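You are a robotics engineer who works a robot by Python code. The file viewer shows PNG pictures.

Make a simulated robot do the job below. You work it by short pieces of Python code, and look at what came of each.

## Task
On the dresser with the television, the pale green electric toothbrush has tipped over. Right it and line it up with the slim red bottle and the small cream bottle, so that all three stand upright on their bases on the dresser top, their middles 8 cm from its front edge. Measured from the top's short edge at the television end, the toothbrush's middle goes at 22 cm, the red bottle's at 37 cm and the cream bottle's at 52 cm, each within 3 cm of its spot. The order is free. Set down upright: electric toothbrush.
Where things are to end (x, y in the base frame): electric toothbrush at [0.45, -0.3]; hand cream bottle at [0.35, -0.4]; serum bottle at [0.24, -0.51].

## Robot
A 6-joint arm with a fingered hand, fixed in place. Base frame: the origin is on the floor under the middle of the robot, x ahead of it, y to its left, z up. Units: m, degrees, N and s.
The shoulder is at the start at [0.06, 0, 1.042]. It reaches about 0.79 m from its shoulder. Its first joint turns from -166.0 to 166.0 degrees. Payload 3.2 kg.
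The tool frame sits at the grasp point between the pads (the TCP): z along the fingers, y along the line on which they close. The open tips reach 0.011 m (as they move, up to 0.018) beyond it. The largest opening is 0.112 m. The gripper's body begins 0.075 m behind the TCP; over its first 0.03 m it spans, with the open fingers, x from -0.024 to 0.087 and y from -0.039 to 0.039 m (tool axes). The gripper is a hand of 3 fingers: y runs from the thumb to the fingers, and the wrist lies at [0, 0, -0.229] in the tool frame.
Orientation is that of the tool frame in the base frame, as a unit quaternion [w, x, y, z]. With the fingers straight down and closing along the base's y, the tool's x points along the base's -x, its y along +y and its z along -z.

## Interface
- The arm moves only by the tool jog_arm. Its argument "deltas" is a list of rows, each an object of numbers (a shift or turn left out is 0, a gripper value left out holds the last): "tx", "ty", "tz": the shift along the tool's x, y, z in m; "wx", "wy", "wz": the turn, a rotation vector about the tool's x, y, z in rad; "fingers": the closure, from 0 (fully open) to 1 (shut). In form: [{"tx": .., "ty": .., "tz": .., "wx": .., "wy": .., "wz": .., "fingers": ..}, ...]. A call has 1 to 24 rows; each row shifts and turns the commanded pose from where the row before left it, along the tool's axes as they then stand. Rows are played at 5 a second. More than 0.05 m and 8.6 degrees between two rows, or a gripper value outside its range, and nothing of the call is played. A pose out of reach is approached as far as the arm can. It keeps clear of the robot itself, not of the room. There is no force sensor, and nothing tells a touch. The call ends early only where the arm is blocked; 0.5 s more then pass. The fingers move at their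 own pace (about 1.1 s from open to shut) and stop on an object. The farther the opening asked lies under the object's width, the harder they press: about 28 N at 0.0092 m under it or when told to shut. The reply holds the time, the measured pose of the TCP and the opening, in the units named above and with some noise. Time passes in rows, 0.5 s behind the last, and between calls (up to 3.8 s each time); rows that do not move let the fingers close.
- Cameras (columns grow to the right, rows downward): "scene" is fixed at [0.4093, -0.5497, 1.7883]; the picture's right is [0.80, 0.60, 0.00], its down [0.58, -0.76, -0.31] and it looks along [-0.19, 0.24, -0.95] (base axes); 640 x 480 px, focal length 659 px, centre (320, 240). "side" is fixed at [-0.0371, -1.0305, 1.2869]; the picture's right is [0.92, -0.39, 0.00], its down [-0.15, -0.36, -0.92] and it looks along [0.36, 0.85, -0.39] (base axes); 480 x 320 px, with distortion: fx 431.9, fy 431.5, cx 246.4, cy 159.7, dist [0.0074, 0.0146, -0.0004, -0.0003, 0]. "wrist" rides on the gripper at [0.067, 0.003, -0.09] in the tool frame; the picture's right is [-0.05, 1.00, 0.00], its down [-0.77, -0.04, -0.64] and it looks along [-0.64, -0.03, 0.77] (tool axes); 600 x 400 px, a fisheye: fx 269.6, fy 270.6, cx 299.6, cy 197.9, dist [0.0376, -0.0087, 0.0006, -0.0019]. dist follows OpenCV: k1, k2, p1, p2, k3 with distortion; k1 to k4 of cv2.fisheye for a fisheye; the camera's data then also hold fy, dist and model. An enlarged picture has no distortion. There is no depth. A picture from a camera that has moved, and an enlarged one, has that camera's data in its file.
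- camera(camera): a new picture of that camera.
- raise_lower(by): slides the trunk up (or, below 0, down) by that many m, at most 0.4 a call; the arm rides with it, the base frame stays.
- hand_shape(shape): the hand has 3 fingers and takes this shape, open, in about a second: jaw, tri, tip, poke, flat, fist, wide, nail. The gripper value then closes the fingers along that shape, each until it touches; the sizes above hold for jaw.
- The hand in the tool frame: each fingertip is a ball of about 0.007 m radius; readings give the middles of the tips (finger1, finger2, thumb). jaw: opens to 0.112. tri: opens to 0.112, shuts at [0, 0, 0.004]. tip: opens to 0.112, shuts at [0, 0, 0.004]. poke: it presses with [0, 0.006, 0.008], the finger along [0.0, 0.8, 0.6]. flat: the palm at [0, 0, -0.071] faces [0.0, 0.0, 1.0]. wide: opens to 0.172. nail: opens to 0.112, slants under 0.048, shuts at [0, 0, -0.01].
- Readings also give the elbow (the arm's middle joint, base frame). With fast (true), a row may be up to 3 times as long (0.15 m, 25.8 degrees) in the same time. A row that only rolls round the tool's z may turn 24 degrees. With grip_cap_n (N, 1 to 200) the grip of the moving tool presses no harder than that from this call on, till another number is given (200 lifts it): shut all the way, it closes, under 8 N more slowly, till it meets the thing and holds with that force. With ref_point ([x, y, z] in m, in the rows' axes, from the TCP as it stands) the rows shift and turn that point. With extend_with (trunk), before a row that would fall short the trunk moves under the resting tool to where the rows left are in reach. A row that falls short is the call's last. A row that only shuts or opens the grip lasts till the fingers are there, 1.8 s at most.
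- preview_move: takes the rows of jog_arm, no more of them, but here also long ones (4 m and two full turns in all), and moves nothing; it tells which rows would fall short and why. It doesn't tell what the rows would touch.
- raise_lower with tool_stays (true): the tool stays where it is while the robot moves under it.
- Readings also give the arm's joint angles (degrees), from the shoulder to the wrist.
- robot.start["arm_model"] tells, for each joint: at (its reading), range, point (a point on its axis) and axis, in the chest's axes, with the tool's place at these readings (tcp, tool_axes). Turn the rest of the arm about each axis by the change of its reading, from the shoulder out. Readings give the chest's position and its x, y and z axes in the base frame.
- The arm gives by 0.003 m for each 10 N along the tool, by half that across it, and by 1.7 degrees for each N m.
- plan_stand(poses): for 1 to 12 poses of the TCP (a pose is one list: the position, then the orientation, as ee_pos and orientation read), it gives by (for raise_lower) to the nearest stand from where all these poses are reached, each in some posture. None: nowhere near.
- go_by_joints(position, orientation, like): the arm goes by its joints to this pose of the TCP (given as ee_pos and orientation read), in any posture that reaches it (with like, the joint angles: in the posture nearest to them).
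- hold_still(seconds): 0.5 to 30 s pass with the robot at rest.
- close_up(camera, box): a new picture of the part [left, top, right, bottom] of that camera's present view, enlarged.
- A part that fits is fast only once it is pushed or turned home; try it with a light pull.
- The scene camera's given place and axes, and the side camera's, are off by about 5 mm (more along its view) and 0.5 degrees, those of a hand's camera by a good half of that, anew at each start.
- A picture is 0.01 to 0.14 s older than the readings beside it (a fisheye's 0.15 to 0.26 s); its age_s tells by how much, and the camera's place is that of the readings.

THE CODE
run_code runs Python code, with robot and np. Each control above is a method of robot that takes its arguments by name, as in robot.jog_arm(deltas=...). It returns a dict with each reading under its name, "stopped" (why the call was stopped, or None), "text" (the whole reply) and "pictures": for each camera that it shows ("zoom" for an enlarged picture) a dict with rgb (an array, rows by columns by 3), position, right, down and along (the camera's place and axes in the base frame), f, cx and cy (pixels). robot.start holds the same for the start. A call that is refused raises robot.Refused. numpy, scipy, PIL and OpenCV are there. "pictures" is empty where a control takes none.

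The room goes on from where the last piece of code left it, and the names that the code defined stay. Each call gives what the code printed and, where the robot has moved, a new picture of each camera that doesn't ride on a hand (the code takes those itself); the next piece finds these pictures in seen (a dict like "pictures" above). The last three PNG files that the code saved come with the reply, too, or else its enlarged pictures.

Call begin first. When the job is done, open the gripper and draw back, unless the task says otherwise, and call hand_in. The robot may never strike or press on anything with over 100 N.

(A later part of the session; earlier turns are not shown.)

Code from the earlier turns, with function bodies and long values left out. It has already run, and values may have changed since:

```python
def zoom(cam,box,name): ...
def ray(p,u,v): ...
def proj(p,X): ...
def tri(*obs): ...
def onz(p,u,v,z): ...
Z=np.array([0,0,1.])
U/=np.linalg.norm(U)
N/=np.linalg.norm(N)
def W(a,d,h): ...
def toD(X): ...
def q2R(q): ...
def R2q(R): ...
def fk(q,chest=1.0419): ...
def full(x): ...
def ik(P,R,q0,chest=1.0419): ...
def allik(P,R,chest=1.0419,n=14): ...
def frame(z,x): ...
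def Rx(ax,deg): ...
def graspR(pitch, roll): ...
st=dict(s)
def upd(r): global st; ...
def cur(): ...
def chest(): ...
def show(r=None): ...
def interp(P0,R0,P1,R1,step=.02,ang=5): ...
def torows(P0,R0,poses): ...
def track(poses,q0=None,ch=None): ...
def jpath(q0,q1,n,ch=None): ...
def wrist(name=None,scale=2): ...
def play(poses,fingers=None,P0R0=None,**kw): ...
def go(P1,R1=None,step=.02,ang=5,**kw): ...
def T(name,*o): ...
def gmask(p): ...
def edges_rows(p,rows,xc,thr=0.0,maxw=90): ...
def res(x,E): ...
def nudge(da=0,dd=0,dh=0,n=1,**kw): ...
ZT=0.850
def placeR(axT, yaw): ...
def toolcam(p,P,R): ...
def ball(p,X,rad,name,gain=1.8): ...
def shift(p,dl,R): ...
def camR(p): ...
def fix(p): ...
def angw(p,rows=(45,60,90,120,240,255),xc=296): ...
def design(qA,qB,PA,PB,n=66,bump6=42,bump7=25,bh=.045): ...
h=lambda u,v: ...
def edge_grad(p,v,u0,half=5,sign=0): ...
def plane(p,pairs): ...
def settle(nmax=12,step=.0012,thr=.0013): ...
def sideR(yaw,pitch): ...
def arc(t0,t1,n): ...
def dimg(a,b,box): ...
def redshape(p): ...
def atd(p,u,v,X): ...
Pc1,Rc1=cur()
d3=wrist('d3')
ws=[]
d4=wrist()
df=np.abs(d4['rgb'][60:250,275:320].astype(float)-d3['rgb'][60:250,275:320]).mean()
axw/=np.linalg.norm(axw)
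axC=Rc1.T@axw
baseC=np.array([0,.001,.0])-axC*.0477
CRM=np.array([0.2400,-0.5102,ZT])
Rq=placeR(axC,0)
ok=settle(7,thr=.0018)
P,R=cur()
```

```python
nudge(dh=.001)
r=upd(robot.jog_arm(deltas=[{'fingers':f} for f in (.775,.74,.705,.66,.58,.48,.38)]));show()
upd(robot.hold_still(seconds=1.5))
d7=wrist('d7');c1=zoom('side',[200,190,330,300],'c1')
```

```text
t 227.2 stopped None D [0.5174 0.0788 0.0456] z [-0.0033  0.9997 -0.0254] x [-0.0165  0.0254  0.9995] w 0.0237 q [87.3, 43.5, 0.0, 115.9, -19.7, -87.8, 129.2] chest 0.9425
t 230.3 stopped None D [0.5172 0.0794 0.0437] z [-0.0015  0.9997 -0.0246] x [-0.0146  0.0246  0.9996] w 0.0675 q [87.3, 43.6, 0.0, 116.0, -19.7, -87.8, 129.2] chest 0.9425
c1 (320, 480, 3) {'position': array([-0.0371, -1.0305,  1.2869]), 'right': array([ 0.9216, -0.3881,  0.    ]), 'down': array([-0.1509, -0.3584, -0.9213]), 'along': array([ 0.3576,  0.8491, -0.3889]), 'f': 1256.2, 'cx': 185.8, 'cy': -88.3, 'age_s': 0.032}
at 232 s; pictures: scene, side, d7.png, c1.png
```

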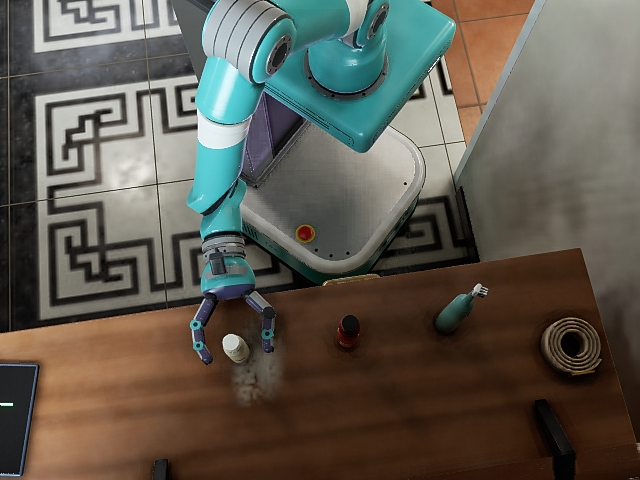

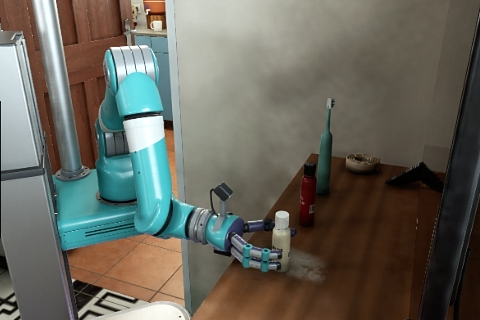

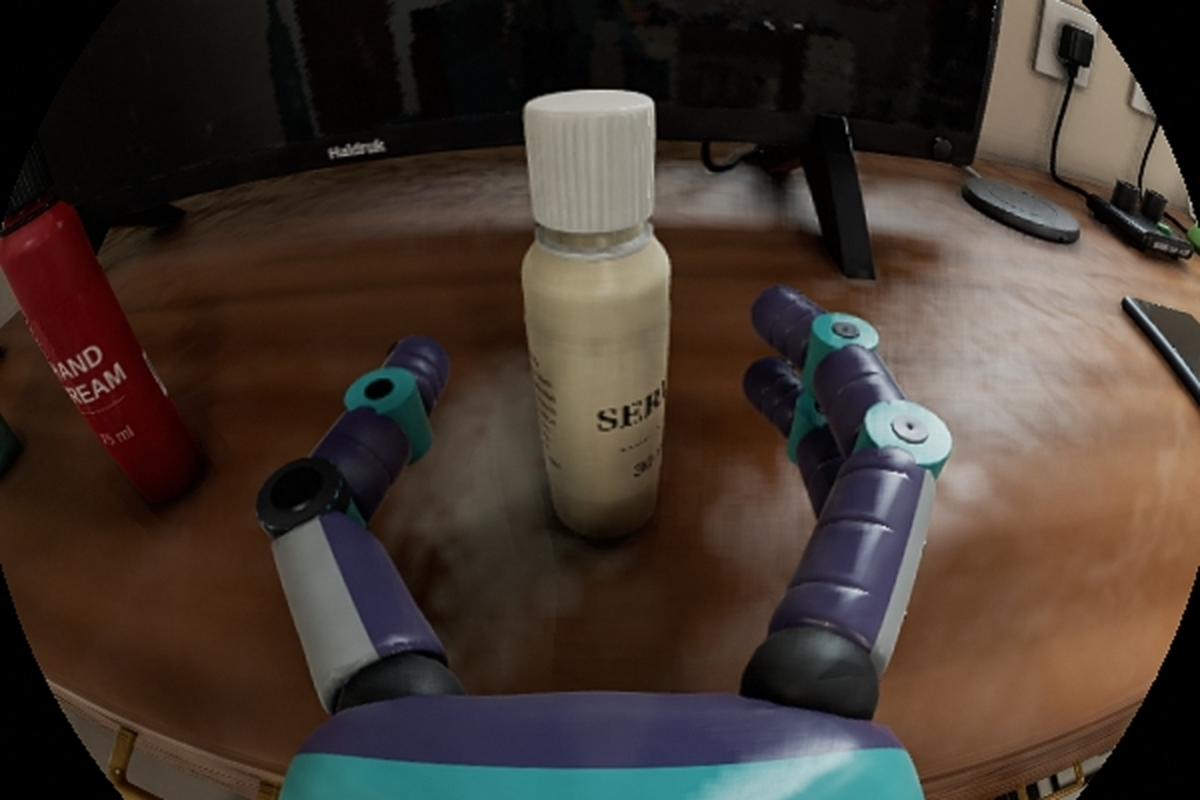

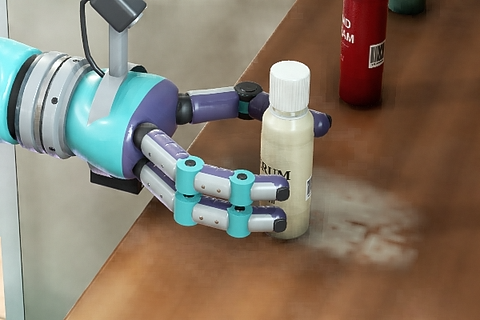

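```python
P,R=cur()
P1=P-R[:,2]*.06+Z*.012
Rf=sideR(-12,20);Pf=W(.52,-.06,.17)
path=interp(P,R,P1,R,.008)+interp(P1,R,Pf,Rf,.015,3)
tr=track(path);print([(q.round(),round(e,4)) for q,e in tr[::4]],max(e for q,e in tr))
if max(e for q,e in tr)<.001:
    r=play(path)
    upd(robot.jog_arm(deltas=[{'fingers':0.0}],grip_cap_n=200));upd(robot.hold_still(seconds=3));show()
f1=zoom('scene',[200,230,620,420],'f1');f2=zoom('side',[220,85,450,290],'f2');f3=wrist('f3')
```

```text
[(array([ 88.,  43.,   0., 117., -20., -89., 129.]), np.float64(0.0)), (array([ 92.,  40.,   0., 123., -22., -92., 129.]), np.float64(0.0)), (array([ 96.,  34.,   0., 127., -29., -91., 131.]), np.float64(0.0)), (array([103.,  21.,   0., 126., -51., -79., 144.]), np.float64(0.0)), (array([108.,  12.,   0., 119., -72., -79., 165.]), np.float64(0.0))] 3.2736162479620724e-09
err mm [-0.6819  0.3014  1.1   ] deg 0.21
t 235.9 stopped None D [ 0.5193 -0.0597  0.1711] z [-0.193   0.92   -0.3412] x [-0.0735  0.3332  0.94  ] w 0.0675 q [108.7, 10.3, 0.0, 116.4, -76.0, -79.9, 169.9] chest 0.9425
t 239.9 stopped None D [ 0.5193 -0.0597  0.1711] z [-0.1913  0.9196 -0.343 ] x [-0.0726  0.3352  0.9393] w 0.1112 q [108.7, 10.4, 0.0, 116.5, -75.9, -80.0, 169.8] chest 0.9425
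f1 (480, 640, 3) {'position': array([ 0.4093, -0.5497,  1.7883]), 'right': array([0.7962, 0.605 , 0.    ]), 'down': array([ 0.576, -0.758, -0.306]), 'along': array([-0.1851,  0.2436, -0.952 ]), 'f': 1004.8, 'cx': 182.9, 'cy': 114.3, 'age_s': 0.017}
f2 (320, 480, 3) {'position': array([-0.0371, -1.0305,  1.2869]), 'right': array([ 0.9216, -0.3881,  0.    ]), 'down': array([-0.1509, -0.3584, -0.9213]), 'along': array([ 0.3576,  0.8491, -0.3889]), 'f': 673.8, 'cx': 102.0, 'cy': 116.5, 'age_s': 0.032}
at 240 s; pictures: scene, side, f1.png, f2.png, f3.png
```

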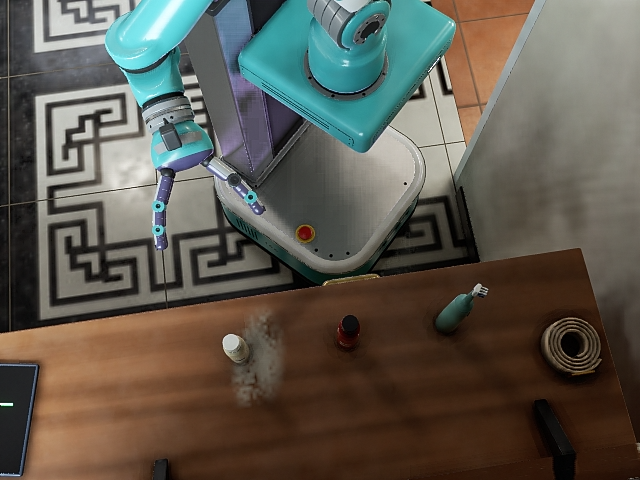

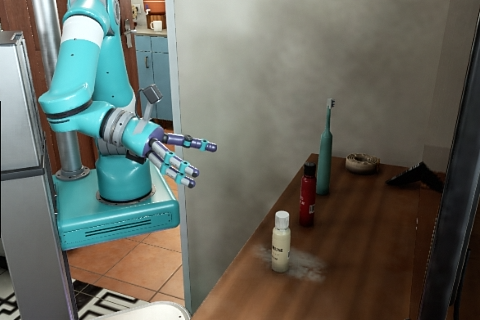

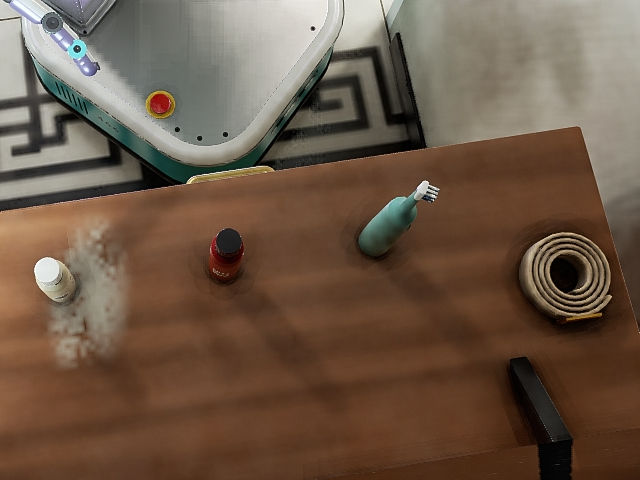

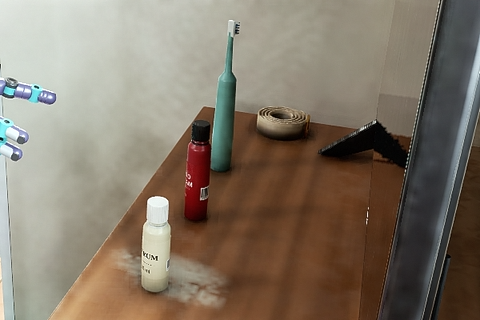

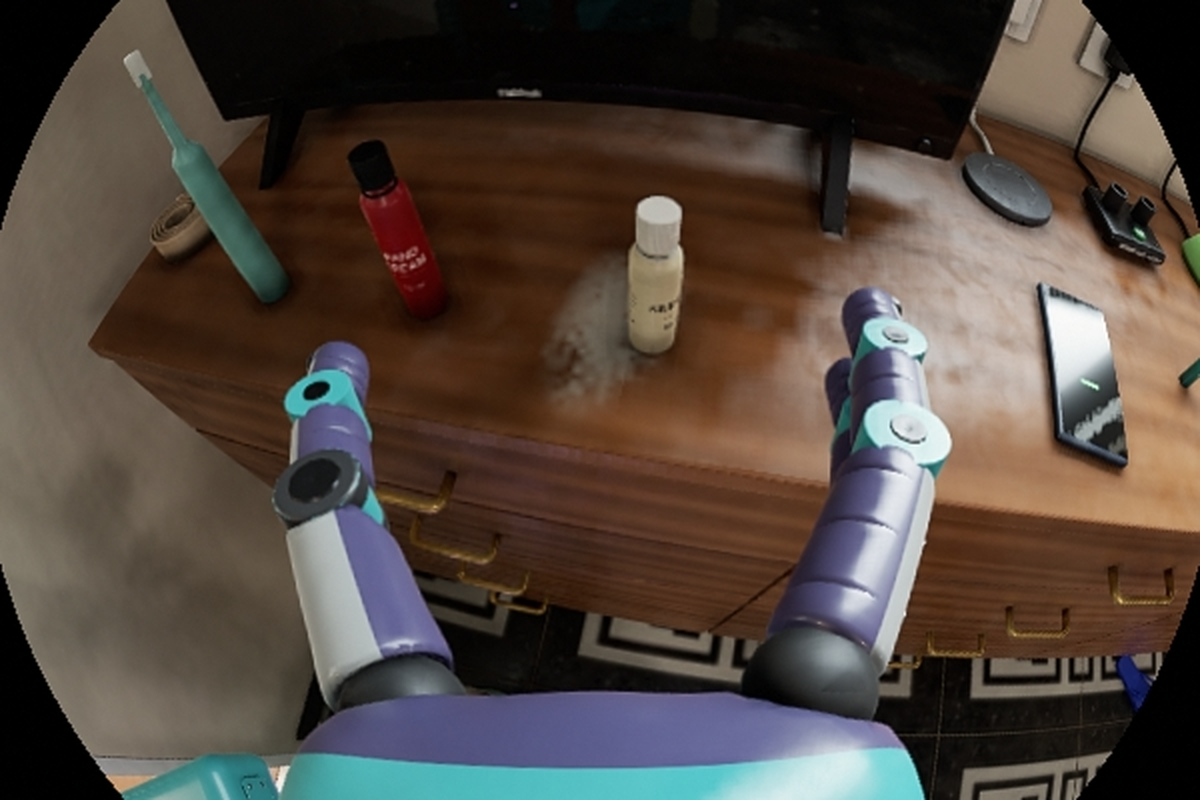

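```python
c=onz(f1,579.5,127,ZT);e=onz(f1,0,211,ZT);u=(e-c)/np.linalg.norm(e-c);n=np.array([-u[1],u[0],0])
for nm,o1,o2,o3,tg in [('toothbrush',(425,186),(231.5,20.5),(131,54),(.45,-.3)),('red',(229,241),(202,124),(367,150),(.35,-.4)),('cream',(47.5,269.5),(158,201),(659,209),(.24,-.51))]:
    X,er=tri((f1,*o1),(f2,*o2),(fix(f3),*h(*o3)))
    print(nm,X,'along %.3f from front %.3f'%((X-c)@u,(X-c)@n),'off given %.3f'%np.linalg.norm(X[:2]-tg),er*1000)
print('tb base',onz(f1,374,241,ZT))
```

```text
toothbrush [ 0.4482 -0.3027  1.0623] along 0.222 from front 0.084 off given 0.003 [4.3607 4.4903 0.9557]
red [ 0.3497 -0.4066  0.9734] along 0.365 from front 0.086 off given 0.007 [3.2125 3.4582 1.488 ]
cream [ 0.2399 -0.5125  0.9492] along 0.517 from front 0.081 off given 0.003 [1.5058 1.5027 0.2698]
tb base [ 0.4462 -0.3005  0.85  ]
at 240 s; pictures: none, as the robot has not moved
```

Request:
hand_in()

```text
Handed in.
```

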